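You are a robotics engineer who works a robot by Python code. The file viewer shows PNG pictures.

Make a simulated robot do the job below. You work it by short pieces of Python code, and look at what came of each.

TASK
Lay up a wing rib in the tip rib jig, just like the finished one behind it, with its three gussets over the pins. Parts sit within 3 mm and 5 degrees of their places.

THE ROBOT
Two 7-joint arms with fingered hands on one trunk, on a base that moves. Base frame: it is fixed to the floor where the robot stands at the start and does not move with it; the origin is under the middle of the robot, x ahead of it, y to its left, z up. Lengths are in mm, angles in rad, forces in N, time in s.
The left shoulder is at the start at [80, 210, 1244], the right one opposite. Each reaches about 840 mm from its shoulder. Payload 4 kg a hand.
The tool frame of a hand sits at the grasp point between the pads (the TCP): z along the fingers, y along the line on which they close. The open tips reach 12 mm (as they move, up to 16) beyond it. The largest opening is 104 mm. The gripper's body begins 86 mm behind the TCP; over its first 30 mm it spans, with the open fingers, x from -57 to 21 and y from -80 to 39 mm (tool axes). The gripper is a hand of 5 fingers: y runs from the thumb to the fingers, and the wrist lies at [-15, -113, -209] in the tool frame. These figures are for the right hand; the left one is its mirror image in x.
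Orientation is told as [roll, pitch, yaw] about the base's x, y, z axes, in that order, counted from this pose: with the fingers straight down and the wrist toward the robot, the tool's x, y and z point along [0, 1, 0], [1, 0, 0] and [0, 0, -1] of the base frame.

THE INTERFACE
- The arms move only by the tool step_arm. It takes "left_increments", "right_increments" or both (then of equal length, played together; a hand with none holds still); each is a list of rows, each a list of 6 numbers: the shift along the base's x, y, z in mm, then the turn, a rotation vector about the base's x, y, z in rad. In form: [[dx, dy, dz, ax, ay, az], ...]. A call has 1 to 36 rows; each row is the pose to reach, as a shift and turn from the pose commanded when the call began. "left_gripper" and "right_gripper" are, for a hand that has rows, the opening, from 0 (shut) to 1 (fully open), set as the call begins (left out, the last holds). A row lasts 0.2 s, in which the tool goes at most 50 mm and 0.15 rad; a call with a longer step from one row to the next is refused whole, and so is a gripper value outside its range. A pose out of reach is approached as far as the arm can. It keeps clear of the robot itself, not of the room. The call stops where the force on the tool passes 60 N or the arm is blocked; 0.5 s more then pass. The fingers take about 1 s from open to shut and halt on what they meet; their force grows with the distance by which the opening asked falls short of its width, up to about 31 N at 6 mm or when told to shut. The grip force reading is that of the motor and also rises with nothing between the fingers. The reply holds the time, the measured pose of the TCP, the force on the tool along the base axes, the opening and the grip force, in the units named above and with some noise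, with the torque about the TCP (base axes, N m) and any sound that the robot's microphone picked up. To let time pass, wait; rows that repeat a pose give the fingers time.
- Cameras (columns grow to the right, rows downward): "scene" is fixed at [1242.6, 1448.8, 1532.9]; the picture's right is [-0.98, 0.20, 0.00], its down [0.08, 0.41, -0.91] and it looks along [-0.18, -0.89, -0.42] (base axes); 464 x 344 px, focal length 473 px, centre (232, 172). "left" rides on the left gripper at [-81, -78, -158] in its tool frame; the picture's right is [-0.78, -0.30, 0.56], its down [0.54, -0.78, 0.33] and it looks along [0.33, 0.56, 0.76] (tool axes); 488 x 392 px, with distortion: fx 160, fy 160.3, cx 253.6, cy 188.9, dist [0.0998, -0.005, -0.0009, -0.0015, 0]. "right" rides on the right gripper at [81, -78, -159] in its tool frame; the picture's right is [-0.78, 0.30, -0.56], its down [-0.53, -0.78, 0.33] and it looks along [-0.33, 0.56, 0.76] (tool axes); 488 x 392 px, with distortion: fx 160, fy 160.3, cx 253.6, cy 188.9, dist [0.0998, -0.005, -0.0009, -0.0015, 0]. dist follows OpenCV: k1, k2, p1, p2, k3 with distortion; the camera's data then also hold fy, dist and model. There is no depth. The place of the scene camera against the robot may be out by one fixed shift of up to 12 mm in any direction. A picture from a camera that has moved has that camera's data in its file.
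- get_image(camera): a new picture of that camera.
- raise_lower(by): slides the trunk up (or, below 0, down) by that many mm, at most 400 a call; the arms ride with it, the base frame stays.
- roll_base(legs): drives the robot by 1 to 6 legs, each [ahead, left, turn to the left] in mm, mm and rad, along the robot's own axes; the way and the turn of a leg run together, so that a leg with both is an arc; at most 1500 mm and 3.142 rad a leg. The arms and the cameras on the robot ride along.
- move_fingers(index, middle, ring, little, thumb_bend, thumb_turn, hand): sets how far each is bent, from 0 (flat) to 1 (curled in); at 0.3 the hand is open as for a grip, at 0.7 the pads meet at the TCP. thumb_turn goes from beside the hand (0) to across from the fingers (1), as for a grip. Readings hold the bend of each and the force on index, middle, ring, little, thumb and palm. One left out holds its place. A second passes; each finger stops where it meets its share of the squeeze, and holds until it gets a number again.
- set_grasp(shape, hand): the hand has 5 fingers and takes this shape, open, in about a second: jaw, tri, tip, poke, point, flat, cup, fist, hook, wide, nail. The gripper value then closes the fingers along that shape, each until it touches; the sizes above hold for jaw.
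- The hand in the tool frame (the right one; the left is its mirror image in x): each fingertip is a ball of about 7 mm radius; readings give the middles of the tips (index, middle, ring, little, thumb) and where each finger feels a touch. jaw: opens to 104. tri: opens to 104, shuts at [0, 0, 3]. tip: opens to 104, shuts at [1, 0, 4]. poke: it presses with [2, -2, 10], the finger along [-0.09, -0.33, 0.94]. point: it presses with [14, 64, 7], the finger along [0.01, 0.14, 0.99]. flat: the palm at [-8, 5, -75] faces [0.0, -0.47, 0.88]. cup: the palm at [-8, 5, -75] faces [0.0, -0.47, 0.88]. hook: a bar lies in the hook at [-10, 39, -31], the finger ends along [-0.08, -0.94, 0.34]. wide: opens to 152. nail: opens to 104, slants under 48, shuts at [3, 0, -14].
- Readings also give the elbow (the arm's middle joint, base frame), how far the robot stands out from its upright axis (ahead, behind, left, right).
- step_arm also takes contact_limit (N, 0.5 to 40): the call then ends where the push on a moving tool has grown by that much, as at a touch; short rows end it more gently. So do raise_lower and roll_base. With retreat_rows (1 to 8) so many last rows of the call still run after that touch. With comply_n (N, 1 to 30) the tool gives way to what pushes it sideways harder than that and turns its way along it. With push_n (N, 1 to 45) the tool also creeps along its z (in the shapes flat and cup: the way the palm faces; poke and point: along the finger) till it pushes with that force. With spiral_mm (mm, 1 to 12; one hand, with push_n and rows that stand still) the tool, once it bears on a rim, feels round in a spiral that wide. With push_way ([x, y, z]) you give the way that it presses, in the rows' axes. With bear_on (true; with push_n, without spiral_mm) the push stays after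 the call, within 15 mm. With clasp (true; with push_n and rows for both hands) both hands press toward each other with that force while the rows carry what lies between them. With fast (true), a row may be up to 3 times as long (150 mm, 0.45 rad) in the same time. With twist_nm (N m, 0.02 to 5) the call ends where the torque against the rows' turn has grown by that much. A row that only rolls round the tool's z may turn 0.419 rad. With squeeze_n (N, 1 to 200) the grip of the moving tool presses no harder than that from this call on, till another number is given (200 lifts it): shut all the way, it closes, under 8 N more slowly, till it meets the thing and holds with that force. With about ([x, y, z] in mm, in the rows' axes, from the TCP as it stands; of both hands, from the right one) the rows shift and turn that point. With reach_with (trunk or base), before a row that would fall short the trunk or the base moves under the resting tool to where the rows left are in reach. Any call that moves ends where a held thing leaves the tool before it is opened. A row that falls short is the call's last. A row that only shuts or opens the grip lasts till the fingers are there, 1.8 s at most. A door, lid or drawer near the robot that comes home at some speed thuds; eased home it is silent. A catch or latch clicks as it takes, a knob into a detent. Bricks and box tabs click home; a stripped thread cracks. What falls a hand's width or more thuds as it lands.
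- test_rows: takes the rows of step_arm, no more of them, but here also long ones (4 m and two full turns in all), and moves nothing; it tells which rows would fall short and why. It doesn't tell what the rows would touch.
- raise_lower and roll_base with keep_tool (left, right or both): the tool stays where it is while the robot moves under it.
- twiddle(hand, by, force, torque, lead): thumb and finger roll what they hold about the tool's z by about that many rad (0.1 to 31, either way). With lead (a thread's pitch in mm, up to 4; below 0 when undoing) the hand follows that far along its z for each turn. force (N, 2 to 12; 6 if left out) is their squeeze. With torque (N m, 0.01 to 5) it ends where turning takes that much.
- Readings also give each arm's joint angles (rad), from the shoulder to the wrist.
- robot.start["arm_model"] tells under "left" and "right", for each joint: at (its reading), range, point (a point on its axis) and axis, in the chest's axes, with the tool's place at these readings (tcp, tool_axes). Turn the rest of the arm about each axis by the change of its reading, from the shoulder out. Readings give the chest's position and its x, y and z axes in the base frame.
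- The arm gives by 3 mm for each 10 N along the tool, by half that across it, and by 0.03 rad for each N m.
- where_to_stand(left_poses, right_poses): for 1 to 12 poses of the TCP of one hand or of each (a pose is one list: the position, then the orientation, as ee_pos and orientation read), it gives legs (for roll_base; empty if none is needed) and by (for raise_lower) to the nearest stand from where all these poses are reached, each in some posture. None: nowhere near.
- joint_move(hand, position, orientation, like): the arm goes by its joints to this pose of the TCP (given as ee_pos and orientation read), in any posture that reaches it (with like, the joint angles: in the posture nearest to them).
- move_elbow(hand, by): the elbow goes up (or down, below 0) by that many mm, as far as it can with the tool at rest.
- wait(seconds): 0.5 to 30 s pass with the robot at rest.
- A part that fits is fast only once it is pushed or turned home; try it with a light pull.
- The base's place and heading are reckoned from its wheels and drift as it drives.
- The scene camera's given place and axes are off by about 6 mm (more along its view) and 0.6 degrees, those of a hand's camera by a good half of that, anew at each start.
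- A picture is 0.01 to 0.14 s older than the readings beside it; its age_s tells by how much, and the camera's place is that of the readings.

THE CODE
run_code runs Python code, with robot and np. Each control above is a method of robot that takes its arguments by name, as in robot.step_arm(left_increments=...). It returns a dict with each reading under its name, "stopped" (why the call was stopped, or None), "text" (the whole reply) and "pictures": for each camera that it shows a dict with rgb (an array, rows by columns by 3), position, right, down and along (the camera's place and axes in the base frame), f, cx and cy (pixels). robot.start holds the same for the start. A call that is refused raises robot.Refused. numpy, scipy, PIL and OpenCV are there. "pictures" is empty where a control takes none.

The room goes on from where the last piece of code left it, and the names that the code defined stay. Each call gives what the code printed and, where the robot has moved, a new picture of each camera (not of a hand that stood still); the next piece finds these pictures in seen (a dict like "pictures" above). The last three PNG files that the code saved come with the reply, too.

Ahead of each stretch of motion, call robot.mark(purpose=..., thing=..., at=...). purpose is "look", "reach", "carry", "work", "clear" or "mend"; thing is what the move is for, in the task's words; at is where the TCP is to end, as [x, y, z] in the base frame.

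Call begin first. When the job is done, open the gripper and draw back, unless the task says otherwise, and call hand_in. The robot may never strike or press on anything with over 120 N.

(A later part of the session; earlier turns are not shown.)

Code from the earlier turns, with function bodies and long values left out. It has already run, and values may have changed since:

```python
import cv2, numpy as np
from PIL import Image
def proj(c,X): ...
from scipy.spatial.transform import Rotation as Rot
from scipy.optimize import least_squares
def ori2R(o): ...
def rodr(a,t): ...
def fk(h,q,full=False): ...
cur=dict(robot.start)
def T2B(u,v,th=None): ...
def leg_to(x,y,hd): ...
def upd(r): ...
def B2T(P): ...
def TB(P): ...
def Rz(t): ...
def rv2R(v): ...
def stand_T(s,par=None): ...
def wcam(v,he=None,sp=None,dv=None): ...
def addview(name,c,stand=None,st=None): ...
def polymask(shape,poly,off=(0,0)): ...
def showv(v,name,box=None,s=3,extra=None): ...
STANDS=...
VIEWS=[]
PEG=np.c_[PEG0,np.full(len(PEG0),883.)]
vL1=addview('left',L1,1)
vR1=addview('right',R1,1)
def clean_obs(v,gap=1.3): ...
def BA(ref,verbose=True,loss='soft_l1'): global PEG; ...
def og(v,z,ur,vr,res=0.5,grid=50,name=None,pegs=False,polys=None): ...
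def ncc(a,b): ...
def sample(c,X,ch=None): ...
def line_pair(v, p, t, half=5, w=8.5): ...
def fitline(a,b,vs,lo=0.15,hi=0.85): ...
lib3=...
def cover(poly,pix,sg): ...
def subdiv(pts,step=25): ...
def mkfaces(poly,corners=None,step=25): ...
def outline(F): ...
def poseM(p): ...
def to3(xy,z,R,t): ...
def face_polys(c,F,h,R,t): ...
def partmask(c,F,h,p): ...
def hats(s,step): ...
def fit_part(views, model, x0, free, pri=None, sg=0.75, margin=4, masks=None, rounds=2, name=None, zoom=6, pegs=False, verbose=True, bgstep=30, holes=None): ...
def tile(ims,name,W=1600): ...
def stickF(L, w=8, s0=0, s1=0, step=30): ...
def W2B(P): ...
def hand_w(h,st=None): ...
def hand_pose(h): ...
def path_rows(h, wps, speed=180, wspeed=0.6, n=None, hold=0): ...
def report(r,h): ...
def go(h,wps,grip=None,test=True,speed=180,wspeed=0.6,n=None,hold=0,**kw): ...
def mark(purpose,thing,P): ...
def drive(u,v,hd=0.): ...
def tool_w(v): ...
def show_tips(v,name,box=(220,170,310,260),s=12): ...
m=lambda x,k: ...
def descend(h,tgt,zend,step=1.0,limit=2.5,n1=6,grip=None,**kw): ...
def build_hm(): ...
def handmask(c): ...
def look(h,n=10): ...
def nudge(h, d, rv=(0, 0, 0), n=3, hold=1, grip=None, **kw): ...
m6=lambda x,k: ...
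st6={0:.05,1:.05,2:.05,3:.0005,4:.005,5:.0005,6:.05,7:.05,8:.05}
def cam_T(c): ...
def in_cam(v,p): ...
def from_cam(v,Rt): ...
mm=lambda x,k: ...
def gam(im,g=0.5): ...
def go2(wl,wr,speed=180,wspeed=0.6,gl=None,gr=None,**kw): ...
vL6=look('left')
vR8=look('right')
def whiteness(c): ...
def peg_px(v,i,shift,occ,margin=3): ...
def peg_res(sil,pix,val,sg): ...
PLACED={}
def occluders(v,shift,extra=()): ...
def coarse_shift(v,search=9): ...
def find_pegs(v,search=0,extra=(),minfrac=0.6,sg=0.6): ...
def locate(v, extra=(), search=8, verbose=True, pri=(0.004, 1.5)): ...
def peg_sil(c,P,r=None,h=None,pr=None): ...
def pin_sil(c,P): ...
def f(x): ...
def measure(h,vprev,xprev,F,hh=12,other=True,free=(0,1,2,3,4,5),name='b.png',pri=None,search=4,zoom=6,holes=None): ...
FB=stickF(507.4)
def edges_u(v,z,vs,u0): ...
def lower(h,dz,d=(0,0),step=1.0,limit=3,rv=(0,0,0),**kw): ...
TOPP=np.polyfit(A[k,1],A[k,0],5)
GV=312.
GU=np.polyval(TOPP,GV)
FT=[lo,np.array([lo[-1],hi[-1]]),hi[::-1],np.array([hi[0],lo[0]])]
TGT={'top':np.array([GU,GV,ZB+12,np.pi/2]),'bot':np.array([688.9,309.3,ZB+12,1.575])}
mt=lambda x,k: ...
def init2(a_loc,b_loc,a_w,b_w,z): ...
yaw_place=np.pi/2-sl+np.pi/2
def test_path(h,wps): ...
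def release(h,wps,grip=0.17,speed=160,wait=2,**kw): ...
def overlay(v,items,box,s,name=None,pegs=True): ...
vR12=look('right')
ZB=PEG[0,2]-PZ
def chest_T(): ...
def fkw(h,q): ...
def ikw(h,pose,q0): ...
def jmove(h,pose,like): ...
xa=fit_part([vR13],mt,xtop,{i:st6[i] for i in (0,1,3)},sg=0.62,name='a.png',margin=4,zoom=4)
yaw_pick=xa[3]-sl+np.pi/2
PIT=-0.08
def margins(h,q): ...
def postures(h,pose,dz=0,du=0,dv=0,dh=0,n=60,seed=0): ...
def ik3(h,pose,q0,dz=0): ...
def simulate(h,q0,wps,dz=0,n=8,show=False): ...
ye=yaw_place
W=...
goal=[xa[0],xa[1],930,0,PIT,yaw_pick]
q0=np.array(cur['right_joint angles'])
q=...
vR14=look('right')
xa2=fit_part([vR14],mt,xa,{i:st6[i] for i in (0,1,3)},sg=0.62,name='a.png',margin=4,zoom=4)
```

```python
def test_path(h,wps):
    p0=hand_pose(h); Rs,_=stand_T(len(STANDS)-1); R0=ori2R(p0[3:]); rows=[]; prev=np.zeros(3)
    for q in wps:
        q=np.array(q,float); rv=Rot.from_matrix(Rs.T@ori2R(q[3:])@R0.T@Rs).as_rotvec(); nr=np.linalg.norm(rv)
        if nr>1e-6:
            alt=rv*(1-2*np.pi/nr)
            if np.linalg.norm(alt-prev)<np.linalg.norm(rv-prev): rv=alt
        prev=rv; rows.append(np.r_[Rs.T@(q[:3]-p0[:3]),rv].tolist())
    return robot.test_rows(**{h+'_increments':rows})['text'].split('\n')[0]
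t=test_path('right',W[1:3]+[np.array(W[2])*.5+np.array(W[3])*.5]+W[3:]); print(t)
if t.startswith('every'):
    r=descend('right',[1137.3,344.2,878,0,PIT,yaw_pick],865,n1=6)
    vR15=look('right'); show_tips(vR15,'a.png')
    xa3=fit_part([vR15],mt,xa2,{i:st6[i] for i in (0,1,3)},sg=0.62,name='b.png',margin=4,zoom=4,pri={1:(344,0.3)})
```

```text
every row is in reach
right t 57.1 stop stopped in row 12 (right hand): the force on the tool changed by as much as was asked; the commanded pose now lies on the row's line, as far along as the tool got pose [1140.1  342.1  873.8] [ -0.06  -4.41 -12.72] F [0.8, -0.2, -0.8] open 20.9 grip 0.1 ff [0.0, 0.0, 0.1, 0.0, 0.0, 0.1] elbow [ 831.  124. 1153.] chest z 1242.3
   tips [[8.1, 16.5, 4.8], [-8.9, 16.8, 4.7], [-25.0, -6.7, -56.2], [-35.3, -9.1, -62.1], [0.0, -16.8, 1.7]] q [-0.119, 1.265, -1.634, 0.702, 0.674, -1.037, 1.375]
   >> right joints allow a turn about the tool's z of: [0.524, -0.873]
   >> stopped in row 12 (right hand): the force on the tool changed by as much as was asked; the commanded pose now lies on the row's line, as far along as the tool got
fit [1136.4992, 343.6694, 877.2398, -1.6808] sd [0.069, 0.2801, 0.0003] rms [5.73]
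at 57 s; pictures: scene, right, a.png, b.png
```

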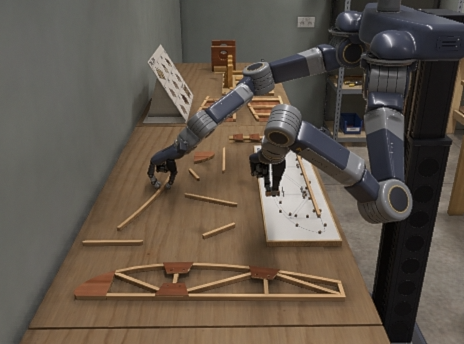

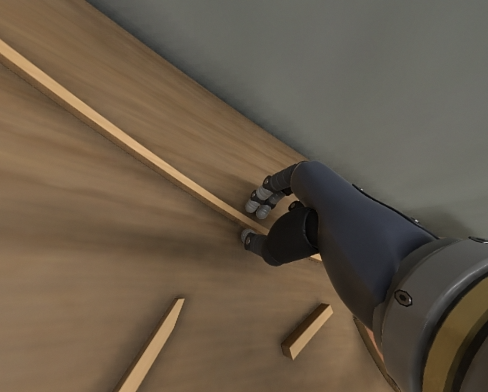

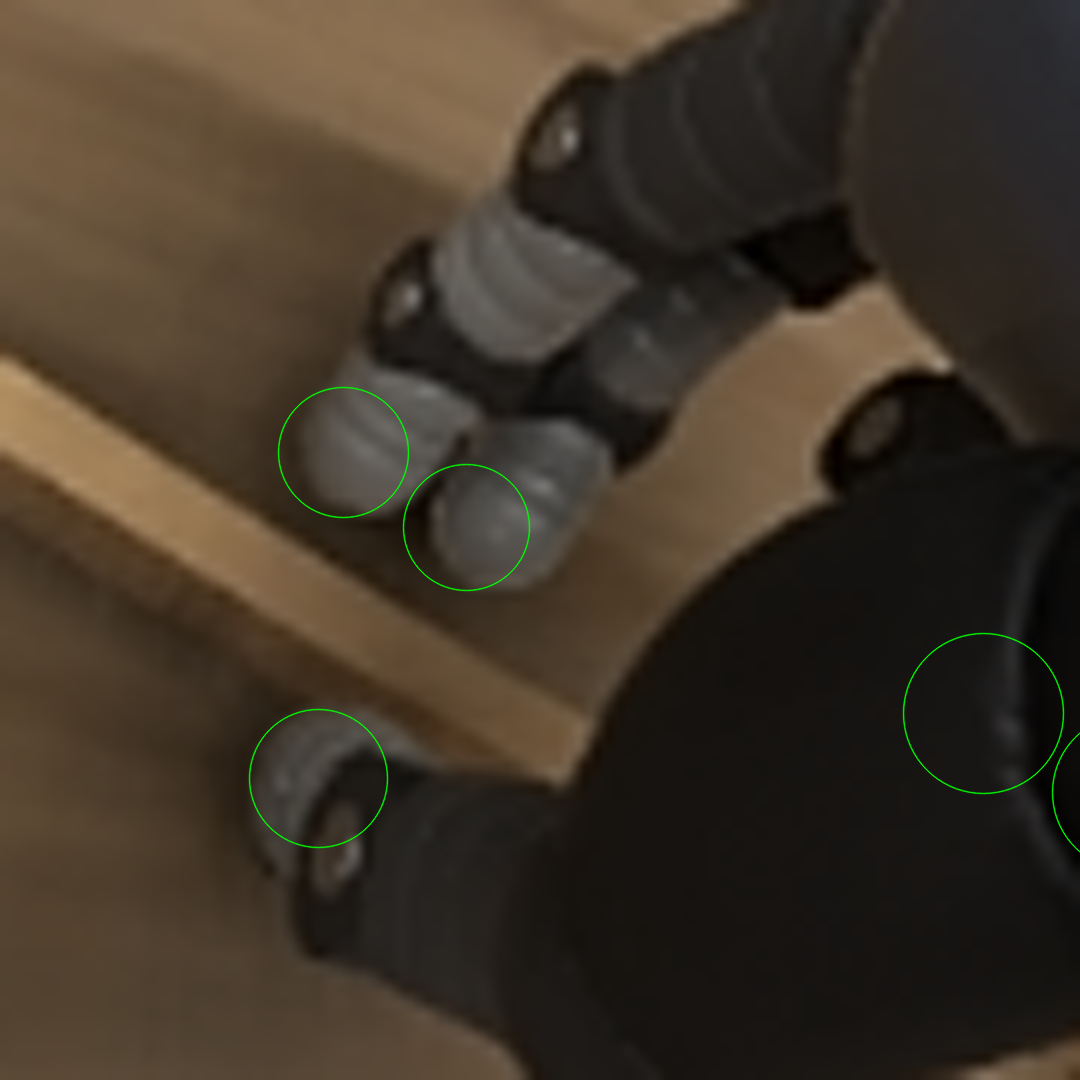

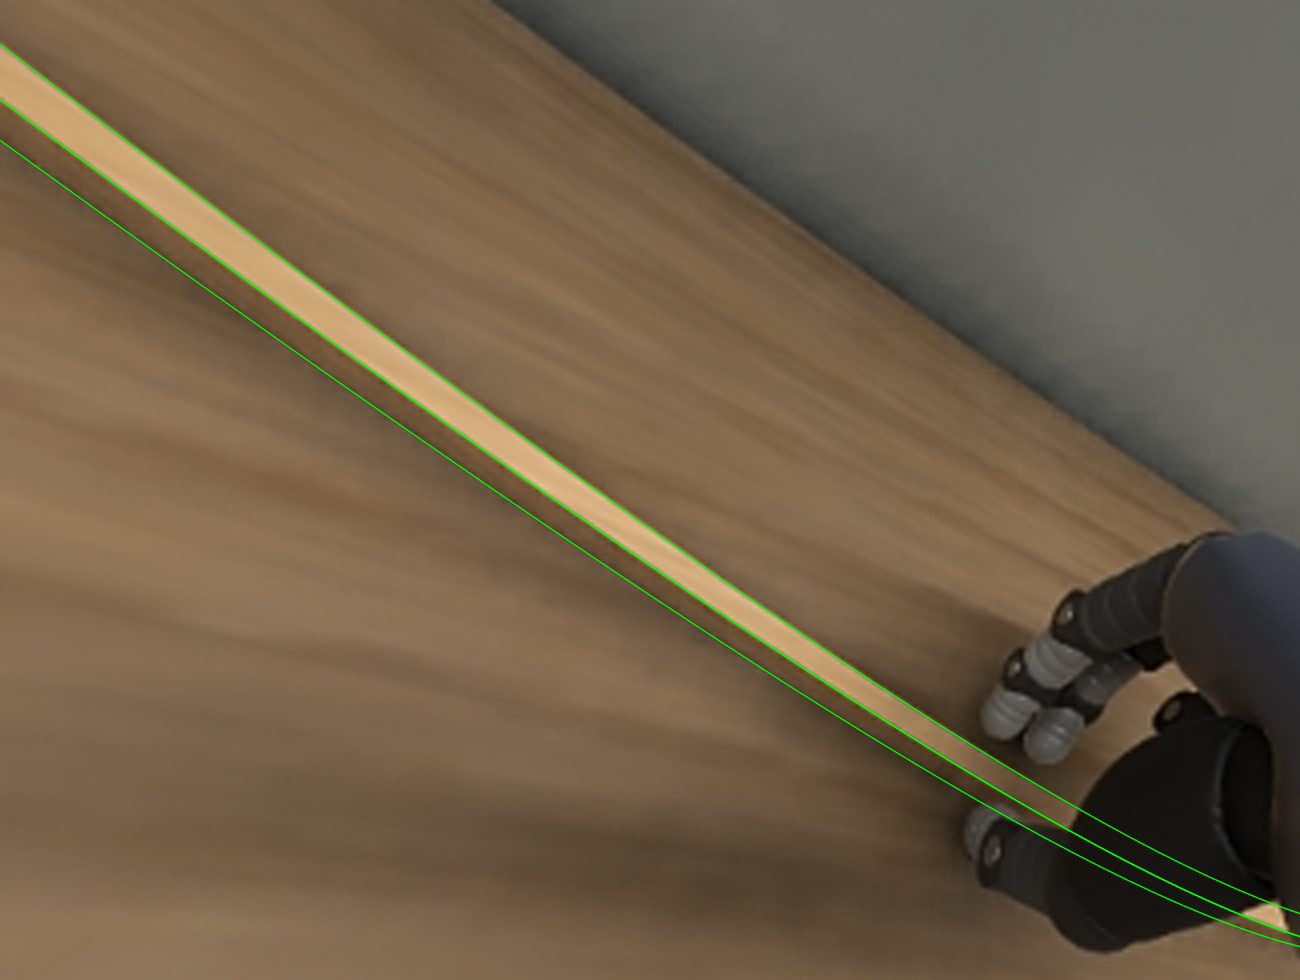

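```python
r=nudge('right',[-2.2,1.2,1.2],n=1,hold=5,grip=0,squeeze_n=14); print(r.get('right_touch'))
vR16=look('right')
xa4=fit_part([vR16],mt,xa3,{i:st6[i] for i in (0,1,3)},sg=0.62,name='a.png',margin=8,zoom=4,pri={1:(344,0.5)},rounds=3)
```

```text
right t 59.5 stop None pose [1136.2  345.3  875.5] [ -0.06  -4.53 -12.72] F [0.3, -0.9, -1.1] open 3.9 grip 13.9 ff [6.4, 7.0, 0.0, 0.0, 13.5, 0.1] elbow [ 832.  126. 1153.] chest z 1242.3
   tips [[8.8, 8.9, 3.9], [-8.0, 9.1, 3.1], [-24.6, -4.4, -65.0], [-36.8, -6.1, -70.3], [0.7, -8.9, 3.0]] q [-0.117, 1.265, -1.635, 0.717, 0.668, -1.047, 1.386]
   >> right joints allow a turn about the tool's z of: [0.524, -0.873]
[[8.8, 4.3, 3.0], [-7.5, 4.4, 2.7], None, None, [1.2, -3.4, 3.0]]
fit [1135.1575, 343.0967, 877.2398, -1.6692] sd [0.1016, 0.4369, 0.0004] rms [5.58]
at 60 s; pictures: scene, right, a.png
```

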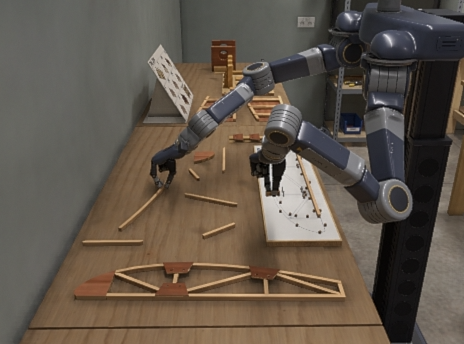

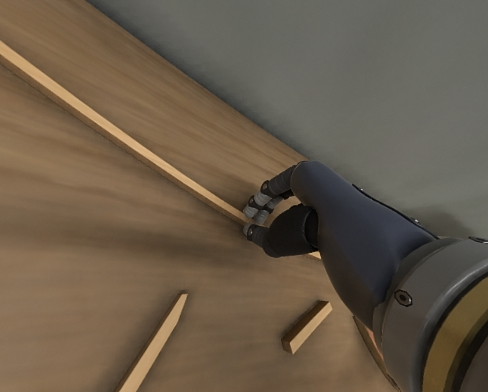

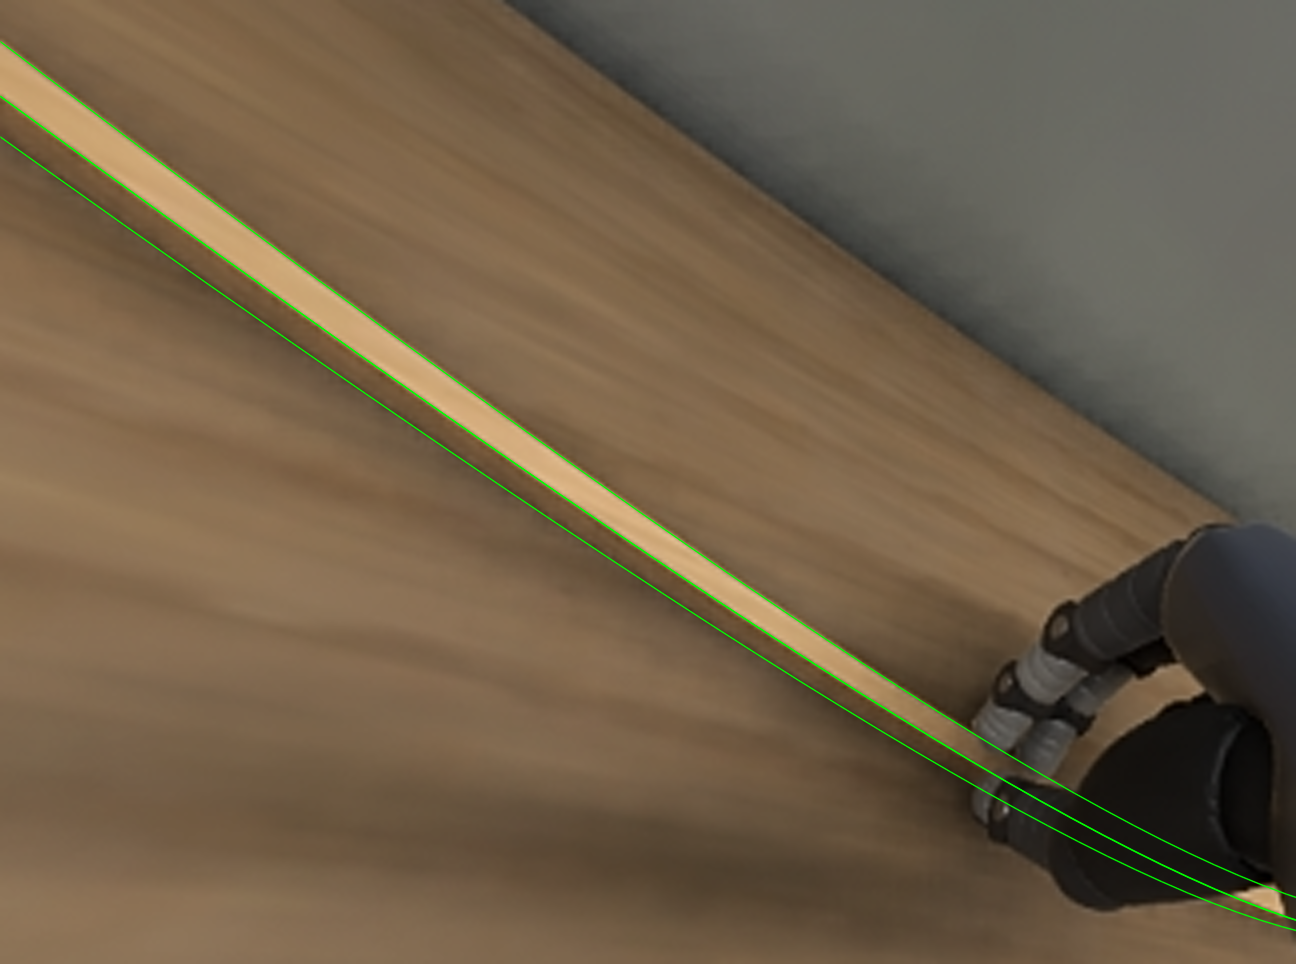

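```python
mark('carry','top cap strip',[GU,GV,893])
p=hand_pose('right')
r=go('right',[p+[0,0,20,0,0,0],[1100,335,945,0,PIT,yaw_pick+0.1]],speed=110); print(r.get('right_touch'))
vR17=look('right')
g=in_cam(vR16,xa4[:4]); p=from_cam(vR17,g); print(p)
xa5=fit_part([vR17],mt,p,{i:st6[i] for i in (0,3,4)},sg=0.62,name='a.png',margin=5,zoom=4)
S10=look('scene'); overlay(S10,[(FT,12,p)],(105,130,205,240),7,'b.png',pegs=False);
```

```text
right t 61.0 stop None pose [1097.6  335.8  945.9] [-0.17 -4.81 -6.19] F [0.7, 0.1, 0.8] open 4.5 grip 14.1 ff [6.7, 6.6, 0.0, 0.0, 13.4, 0.0] elbow [ 835.   63. 1183.] chest z 1242.8
   tips [[8.8, 8.9, 3.9], [-8.0, 9.1, 3.1], [-24.6, -4.4, -65.0], [-37.4, -6.1, -71.1], [0.3, -8.4, 3.2]] q [0.087, 1.365, -1.623, 1.124, 0.688, -1.199, 1.349]
   >> right joints allow a turn about the tool's z of: [1.047, -1.92]
[[9.3, 4.4, 3.2], [-7.7, 4.2, 2.2], None, None, [1.1, -3.7, 3.4]]
[1098.2295  332.2245  949.01     -1.5594    0.0067   -0.0047]
fit [1098.2915, 332.2245, 949.01, -1.569, 0.0039, -0.0047] sd [0.0264, 0.0002, 0.0014] rms [5.23]
at 61 s; pictures: scene, right, a.png, b.png
```

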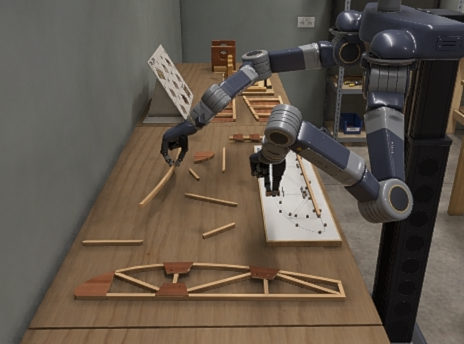

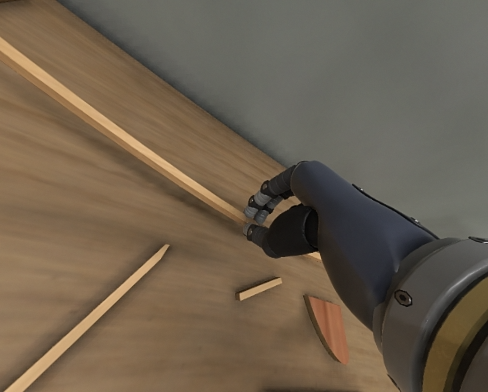

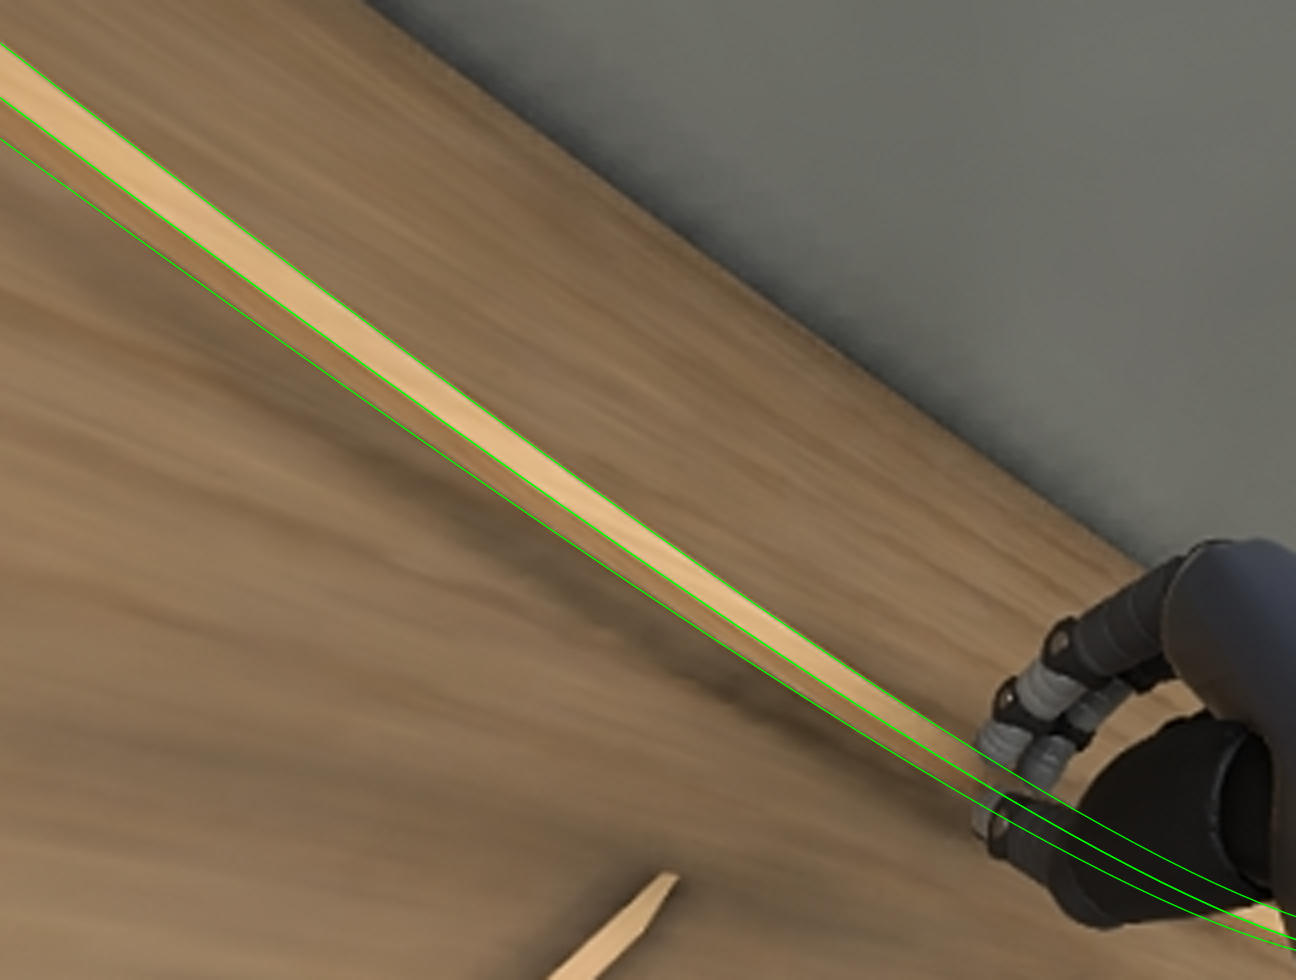

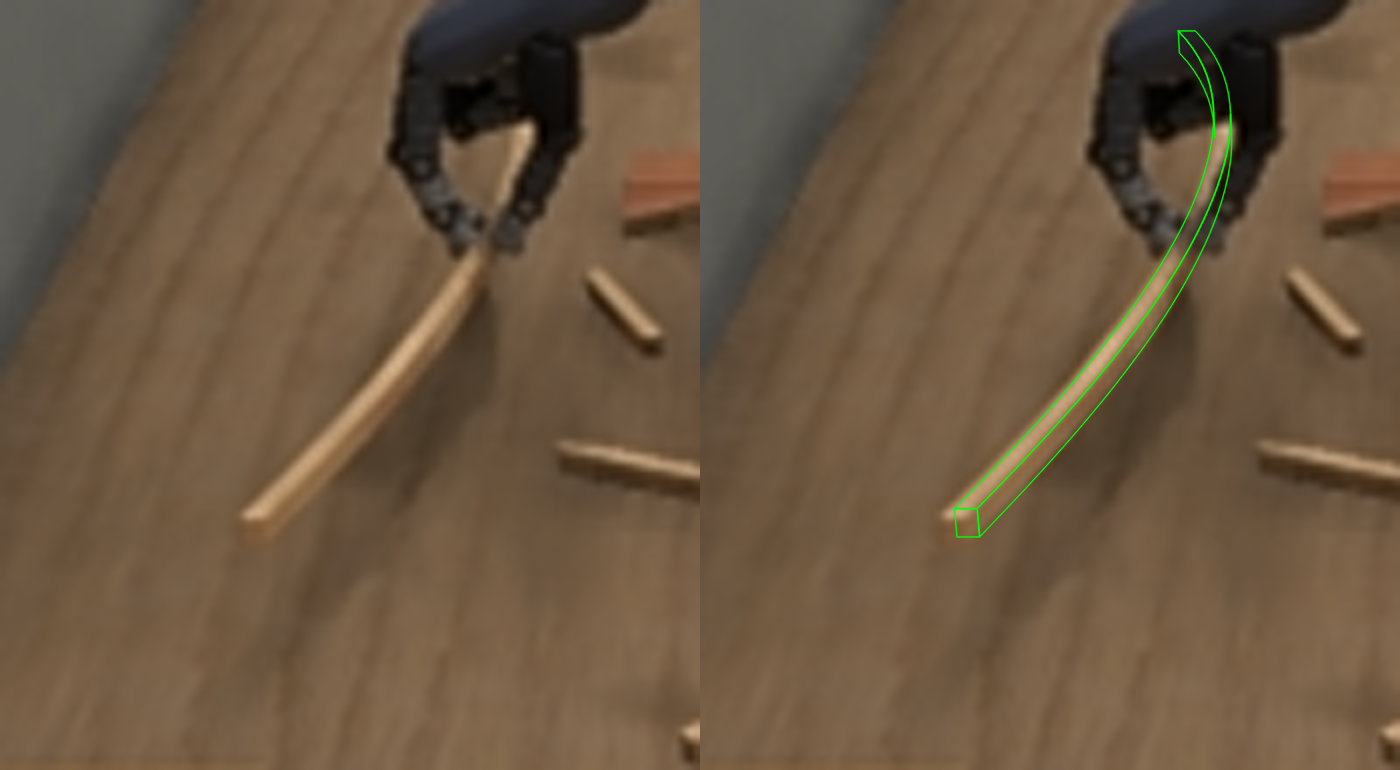

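```python
def hand_for(h,x,tgt,dz=0,turn=None):
    p=hand_pose(h); dy=tgt[3]-x[3]
    dy=dy+2*np.pi*np.round(((0 if turn is None else turn)-dy)/(2*np.pi))
    P=np.array(tgt[:3],float)+[0,0,dz]+Rz(dy)@(p[:3]-np.array(x[:3]))
    return np.r_[P,p[3],p[4],p[5]+dy]
# refresh the top cap's line in the frozen map
pts=[]
for vv_ in np.arange(62,560,8.):
    for v in (vL1,vR1,vL6,vR8,vR12):
        q=line_pair(v,(np.polyval(TOPP,vv_),vv_),(np.polyval(np.polyder(TOPP),vv_),1),half=4)
        if q is not None and 7.6<q[1]<9.2: pts.append([*q[0],q[1]])
pts=np.array(pts); e=pts[:,0]-np.polyval(TOPP,pts[:,1]); print(len(e),np.round(np.polyfit(pts[:,1]-312,e,2),6))
for i in (6,9,18,19,29,30,31,37,38):
    s=np.polyval(np.polyder(TOPP),PEG[i,1]); print(i,np.round(PEG[i,:2],1),round((PEG[i,0]-np.polyval(TOPP,PEG[i,1]))/np.hypot(1,s),2))
TGT['top']=np.array([GU-0.2,GV+0.3,ZB+12,np.pi/2])
e=hand_for('right',xa5,TGT['top'],19,turn=3); print(np.round(e,3))
r=go('right',[[950,305,950,0,PIT,1.1],[e[0]+25,e[1]-3,945,0,PIT,2.6],e],speed=150,wspeed=0.62)
vR18,xa6=measure('right',vR17,xa5,FT,free=(0,1,2,3,4,5),search=5,zoom=5,pri=lambda p:{2:(p[2],.3),4:(p[4],.01),5:(p[5],.003)})
```

```text
149 [-0.     -0.0016 -0.4835]
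6 [789.1 529.8] 7.77
9 [784.  477.6] -8.79
18 [805.3 347.7] 7.98
19 [788.4 348.2] -8.89
29 [759.7 171.1] -8.73
30 [773.2 156.1] 8.08
31 [751.2 138.2] -8.61
37 [748.6  70.4] 8.08
38 [734.8  52.2] 0.39
[794.645 308.759 911.63   -0.003  -0.084   3.032]
right t 68.0 stop None pose [796.2 308.8 910.9] [  0.11  -4.53 173.43] F [0.2, 0.2, -0.6] open 3.5 grip 14.1 ff [6.7, 6.1, 0.0, 0.0, 12.8, 0.0] elbow [ 821.   29. 1158.] chest z 1243.7
   tips [[8.8, 8.9, 3.9], [-10.3, 7.9, 4.0], [-24.6, -4.4, -65.0], [-37.4, -6.1, -71.1], [1.0, -9.9, 2.9]] q [0.216, 1.274, -1.676, 1.326, 1.988, -1.644, -1.916]
   >> right joints allow a turn about the tool's z of: [4.189, -1.571]
few pegs [30]
locate left [0, 1, 2, 3, 4, 5, 7, 8, 9, 11, 14, 15, 19, 28, 31] rms 0.08 [ 0.  -0.4 -1.4] [-0.7  0.5  0.7]
pred [794.8366 309.0237 915.1452   1.5678  -0.0014   0.0011]
fit [796.2248, 351.3447, 913.6871, 1.6131, 0.0305, -0.0177] sd [0.0416, 0.1774, 0.0966, 0.0003, 0.0031, 0.001] rms [30.55 21.35]
at 68 s; pictures: scene, right, b.png
```

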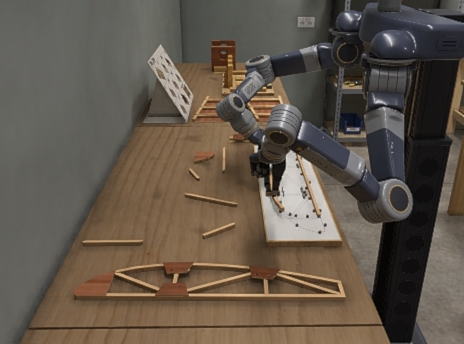

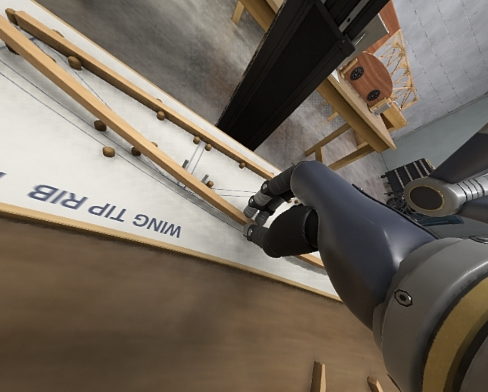

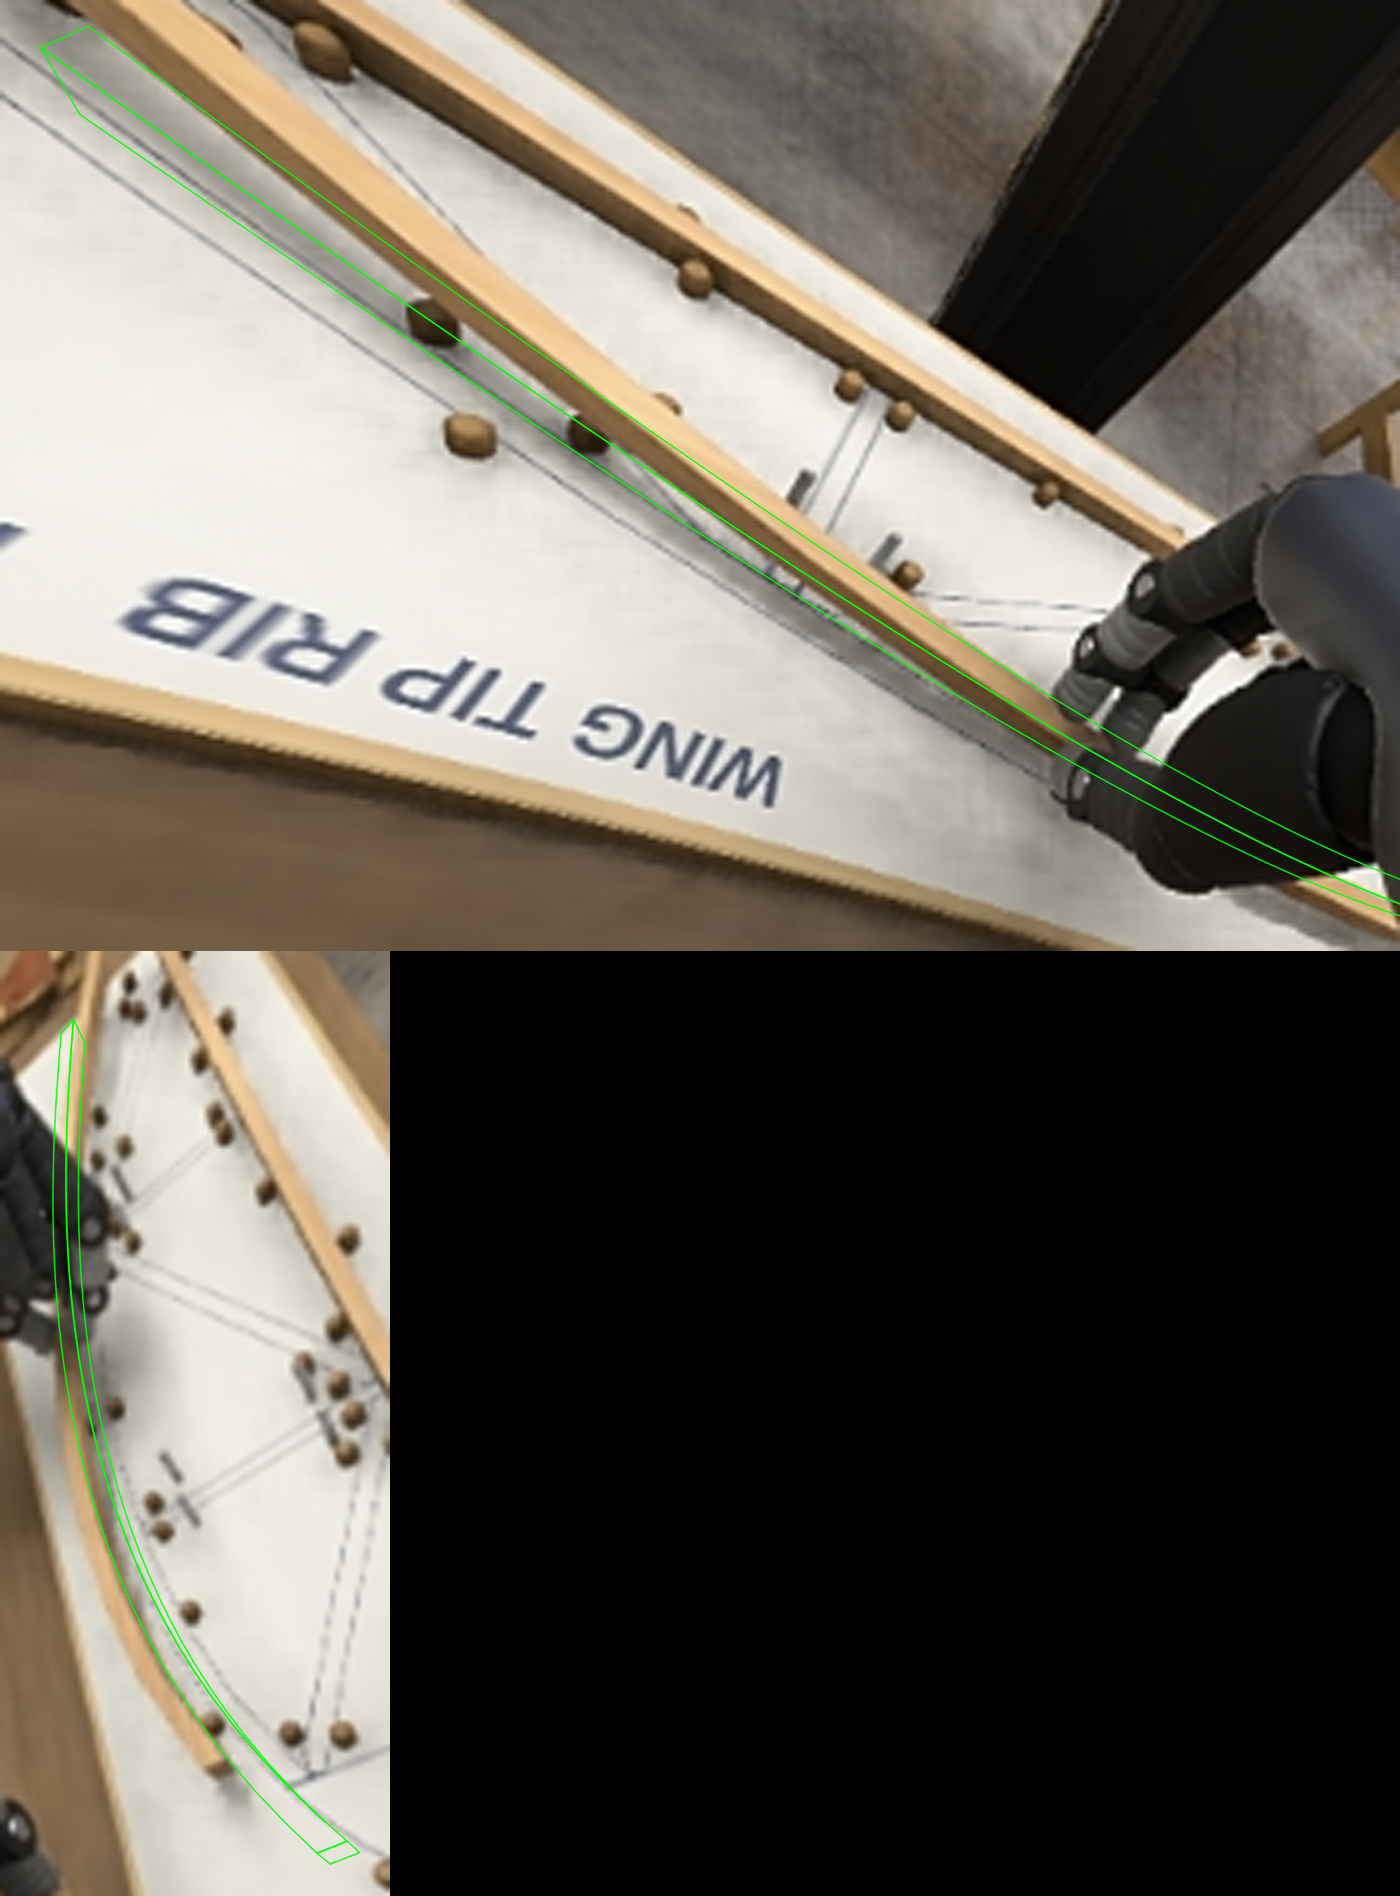

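```python
vL12=VIEWS[-1]
src=lib3[lib3.index('def fit_part'):lib3.index('def tile')]
src=src.replace("holes=None):","holes=None,cols=None,others=True):")
src=src.replace("            yy,xx=np.nonzero(m); pix=","""            if pegs and others:
                om=np.zeros(m.shape,np.uint8)
                for Fo,ho,po in PLACED.values(): om|=partmask(c,Fo,ho,po)
                inner=cv2.erode(partmask(c,F,h,p),np.ones((3,3),np.uint8))>0
                m&=~((cv2.dilate(om,np.ones((3,3),np.uint8))>0)&~inner)
            yy,xx=np.nonzero(m); pix=""")
src=src.replace("Ht=hats(s,70),w=np.ones(len(pix))))","Ht=hats(s,70),w=np.ones(len(pix)),nb=Bg.shape[1]))")
src=src.replace("""                Aw=A*d['w'][:,None]; co=np.linalg.solve(Aw.T@A+np.diag(reg),Aw.T@d['I'])
                e=A@co-d['I']""","""                Aw=A*d['w'][:,None]; mu=np.zeros((A.shape[1],3))
                if cols is not None:
                    nb=d['nb']; nt=d['Ht'].shape[1]; lam=np.zeros(A.shape[1])
                    mu[nb+2:nb+2+nt]=cols[0]; mu[nb+2+nt:n0]=cols[1]
                    lam[nb+2:n0]=0.02*np.tile(d['Ht'].sum(0),2)+1; reg=reg+lam; reg[n0:n0+len(cv)-1]=2
                co=np.linalg.solve(Aw.T@A+np.diag(reg),Aw.T@d['I']+reg[:,None]*mu)
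                e=A@co-d['I']
                if cols is not None: out.append((np.sqrt(reg)[:,None]*(co-mu)).ravel()/12.)""")
src=src.replace("if q is not None and np.abs(q).max()<5000","if q is not None")
exec(src)
lib8=r'''
WOOD=((222,180,128),(125,88,48))
def partmask(c,F,h,p):
    m=np.zeros(c['rgb'].shape[:2],np.uint8)
    for q in face_polys(c,F,h,*poseM(p)):
        if q is not None:
            q=q[np.abs(q).max(1)<3000]
            if len(q)>2: m|=polymask(m.shape,q)
    return m
def topness(c,kind='wood'):
    im=c['f32']; r,g,b=im[...,0],im[...,1],im[...,2]; sat=(r-b)/np.maximum(r,1)
    if kind=='wood': return np.clip((sat-0.2)/0.12,0,1)*np.clip((r-160)/35,0,1)
    return np.clip(((r-g)/np.maximum(r,1)-0.24)/0.05,0,1)*np.clip((r-70)/30,0,1)
def coarse_fit(views,F,p,span=(8,8,0.08),kind='wood',n=1500,seed=0):
    from scipy.ndimage import map_coordinates
    from scipy.optimize import minimize
    o=outline(F); lo_=o.min(0); hi_=o.max(0); g=np.stack(np.meshgrid(np.arange(lo_[0]-6,hi_[0]+6,1.5),np.arange(lo_[1]-6,hi_[1]+6,1.5)),-1).reshape(-1,2)
    sd=np.array([cv2.pointPolygonTest(o.astype(np.float32).reshape(-1,1,2),(float(a),float(b)),True) for a,b in g]); k=np.abs(sd)<4.5; g=g[k]; wt=np.where(sd[k]>0,1.,-0.6)
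    cs=[wcam(v) for v in views]; T=[]
    for c in cs:
        t=topness(c,kind)
        if kind=='wood':
            for Fo,ho,po in PLACED.values(): t=t*(1-cv2.dilate(partmask(c,Fo,ho,po),np.ones((2,2),np.uint8))*0.8)
        T.append(cv2.GaussianBlur(t,(0,0),1.0))
    def score(d):
        q=np.array(p,float); q[[0,1,3]]+=d*np.array(span); X=to3(g,0,*poseM(q)); s=0
        for c,t in zip(cs,T):
            uv=proj(c,X); s+=(map_coordinates(t,[uv[:,1],uv[:,0]],order=1)*wt).sum()
        return -s
    D=np.random.default_rng(seed).uniform(-1,1,(n,3)); S=np.array([score(d) for d in D])
    o=min((minimize(score,D[i],method='Nelder-Mead',options=dict(xatol=2e-3,fatol=0.05,initial_simplex=D[i]+np.vstack([np.zeros(3),np.eye(3)*0.1]))) for i in np.argsort(S)[:3]),key=lambda o:o.fun)
    q=np.array(p,float); q[[0,1,3]]+=o.x*np.array(span); return q
def locate(v,extra=(),search=8,verbose=True,pri=(0.004,1.5),minfrac=0.45):
    for s in (search,0,0):
        find_pegs(v,s,extra,minfrac=minfrac); ids=list(v['obs'])
        if len(ids)<2: print('few pegs',ids); return
        U=np.array([v['obs'][i] for i in ids])
        f=lambda d:np.r_[(proj(wcam(v,dv=d),PEG[ids])-U).ravel()/0.15,d[:3]/pri[0],d[3:]/pri[1]]
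        o=least_squares(f,v['dv'],loss='soft_l1',f_scale=2,x_scale=[.003]*3+[1]*3); v['dv']=o.x
    e=o.fun[:-6]*0.15
    if verbose: print('locate',v['name'],ids,'rms %.2f'%np.sqrt((e**2).mean()),np.round(o.x[:3]*1e3,1),np.round(o.x[3:],1))
'''
exec(lib8)
PLACED['bot']=(FB,12,np.array([688.8,309.4,ZB+12,1.575]))
p=from_cam(vR18,in_cam(vR17,xa5)); q=coarse_fit([vR18,vL12],FT,p); print(p,q)
locate(vR18,[(FT,13,q)],search=6); locate(vL12,[(FT,13,q)],search=0)
p=from_cam(vR18,in_cam(vR17,xa5)); q=coarse_fit([vR18,vL12],FT,p); print(p,q)
xa6=fit_part([vR18,vL12],mt,q,{i:st6[i] for i in range(6)},sg=0.62,name='b.png',pegs=True,margin=3,zoom=5,cols=WOOD,pri={2:(q[2],.5)})
overlay(vR18,[PLACED['bot']],(0,0,250,250),3,'a.png');
```

```text
[794.8366 309.0237 915.1452   1.5678  -0.0014   0.0011] [795.6455 312.0119 915.1452   1.5134  -0.0014   0.0011]
locate right [23, 26, 27, 30, 31, 34] rms 0.05 [-2.6 -1.6  1.2] [ 0.5  1.3 -0.8]
locate left [0, 1, 2, 3, 4, 5, 6, 7, 8, 9, 10, 11, 14, 15, 17, 19, 20, 21, 23, 26, 28, 31, 34, 35, 41] rms 0.09 [-0.7  0.1 -0.8] [-0.7  0.6  0.4]
[795.1028 310.4285 914.2946   1.569   -0.0034   0.0033] [795.2267 306.5676 914.2946   1.5064  -0.0034   0.0033]
fit [794.869, 307.2062, 913.4853, 1.506, -0.0048, -0.0008] sd [0.0272, 0.0847, 0.0449, 0.0001, 0.0013, 0.0004] rms [ 8.84 18.33]
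at 68 s; pictures: a.png
```

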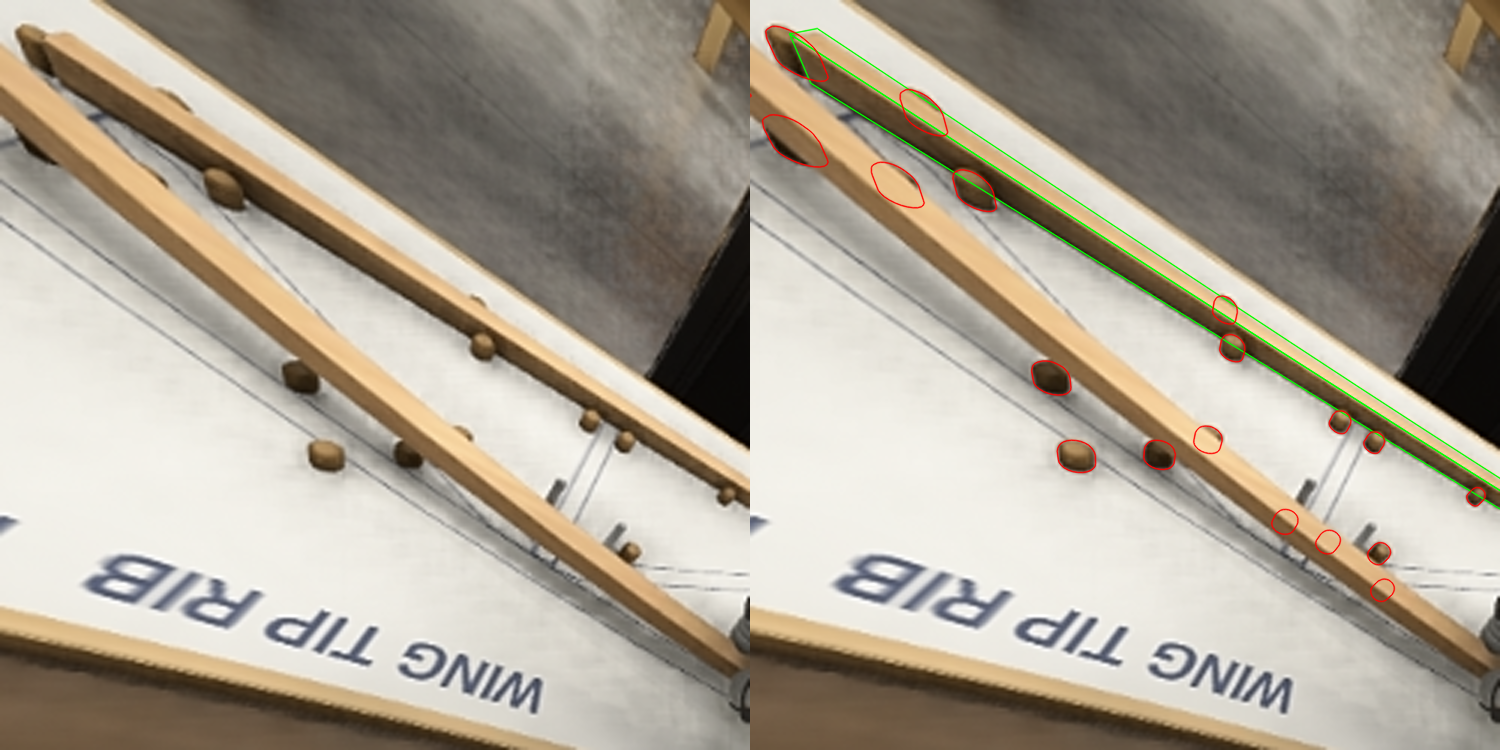

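```python
_tile=tile
def tile(ims,name,W=1600):
    _tile(ims,name,W); im=Image.open(name); s=min(1,1400/im.size[1])
    if s<1: im.resize((int(im.size[0]*s),int(im.size[1]*s)),Image.LANCZOS).save(name)
def measure(h,vprev,xprev,F,hh=12,other=True,free=(0,1,2,3,4,5),name='b.png',pri=None,search=4,zoom=5,holes=None,span=(4,4,0.05),cols=WOOD,kind='wood'):
    o='left' if h=='right' else 'right'
    v=look(h); g=in_cam(vprev,xprev[:6]); vs=[v]+([look(o)] if other else [])
    p=from_cam(v,g); q=coarse_fit(vs,F,p,span,kind,n=500) if span else p
    for w in vs: locate(w,[(F,hh+1,q)],search=search)
    p=from_cam(v,g); q=coarse_fit(vs,F,p,span,kind,n=500) if span else p
    print('pred',np.round(p,4),'coarse',np.round(q[[0,1,3]],4))
    x=fit_part(vs,lambda x,k:(F,hh,x),q,{i:st6[i] for i in free},sg=0.62,name=name,pegs=True,margin=3,pri=pri(p) if pri else None,zoom=zoom,holes=holes,cols=cols)
    measure.vs=vs
    return v,x
def correct(h,x,tgt,dz,n=3,bias=(0,0),**kw):
    p=hand_pose(h); e=hand_for(h,x,tgt); d=e[:3]-p[:3]; d[2]=dz; d[:2]+=bias
    print('correct',np.round(d,2),round(e[5]-p[5],4)); return nudge(h,d,(0,0,e[5]-p[5]),n=n,hold=1,**kw)
TGT['top']=np.array([GU-0.45,GV+0.3,ZB+12,np.pi/2+0.0016])
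r=correct('right',xa6,TGT['top'],-6,n=4)
vR19,xa7=measure('right',vR18,xa6,FT,pri=lambda p:{2:(p[2],.5)})
print(xa7[:4]-TGT['top'])
```

```text
correct [-1.27  5.18 -6.  ] 0.0664
right t 69.4 stop None pose [794.  314.3 905.7] [  0.17  -4.76 177.04] F [0.1, 0.4, -0.1] open 3.6 grip 13.4 ff [6.5, 6.5, 0.1, 0.0, 12.9, 0.0] elbow [ 825.   43. 1158.] chest z 1243.4
   tips [[8.1, 7.9, 3.9], [-10.3, 7.9, 4.0], [-24.6, -4.4, -65.0], [-37.4, -6.1, -71.1], [0.3, -9.8, 2.0]] q [0.168, 1.278, -1.691, 1.29, 1.99, -1.66, -1.965]
   >> right joints allow a turn about the tool's z of: [3.316, -1.396]
locate right [23, 24, 26, 27, 28, 34, 35, 36] rms 0.10 [-4.2 -1.2 -0.5] [ 0.3  1.8 -0.1]
locate left [0, 1, 2, 3, 4, 6, 7, 8, 10, 11, 12, 14, 15, 17, 20, 21, 26, 27, 28, 31, 32, 34, 35, 41] rms 0.10 [-0.7  0.  -0.4] [-0.7  0.6  0.4]
pred [793.6689 312.6871 907.3769   1.57    -0.001    0.0024] coarse [793.906  310.6102   1.5911]
fit [793.8447, 310.5568, 908.1415, 1.593, 0.0154, -0.0008] sd [0.0334, 0.2014, 0.0622, 0.0002, 0.0029, 0.0007] rms [ 8.02 13.4 ]
[ 0.1378 -1.7432 12.4017  0.0206]
at 69 s; pictures: scene, right, b.png
```

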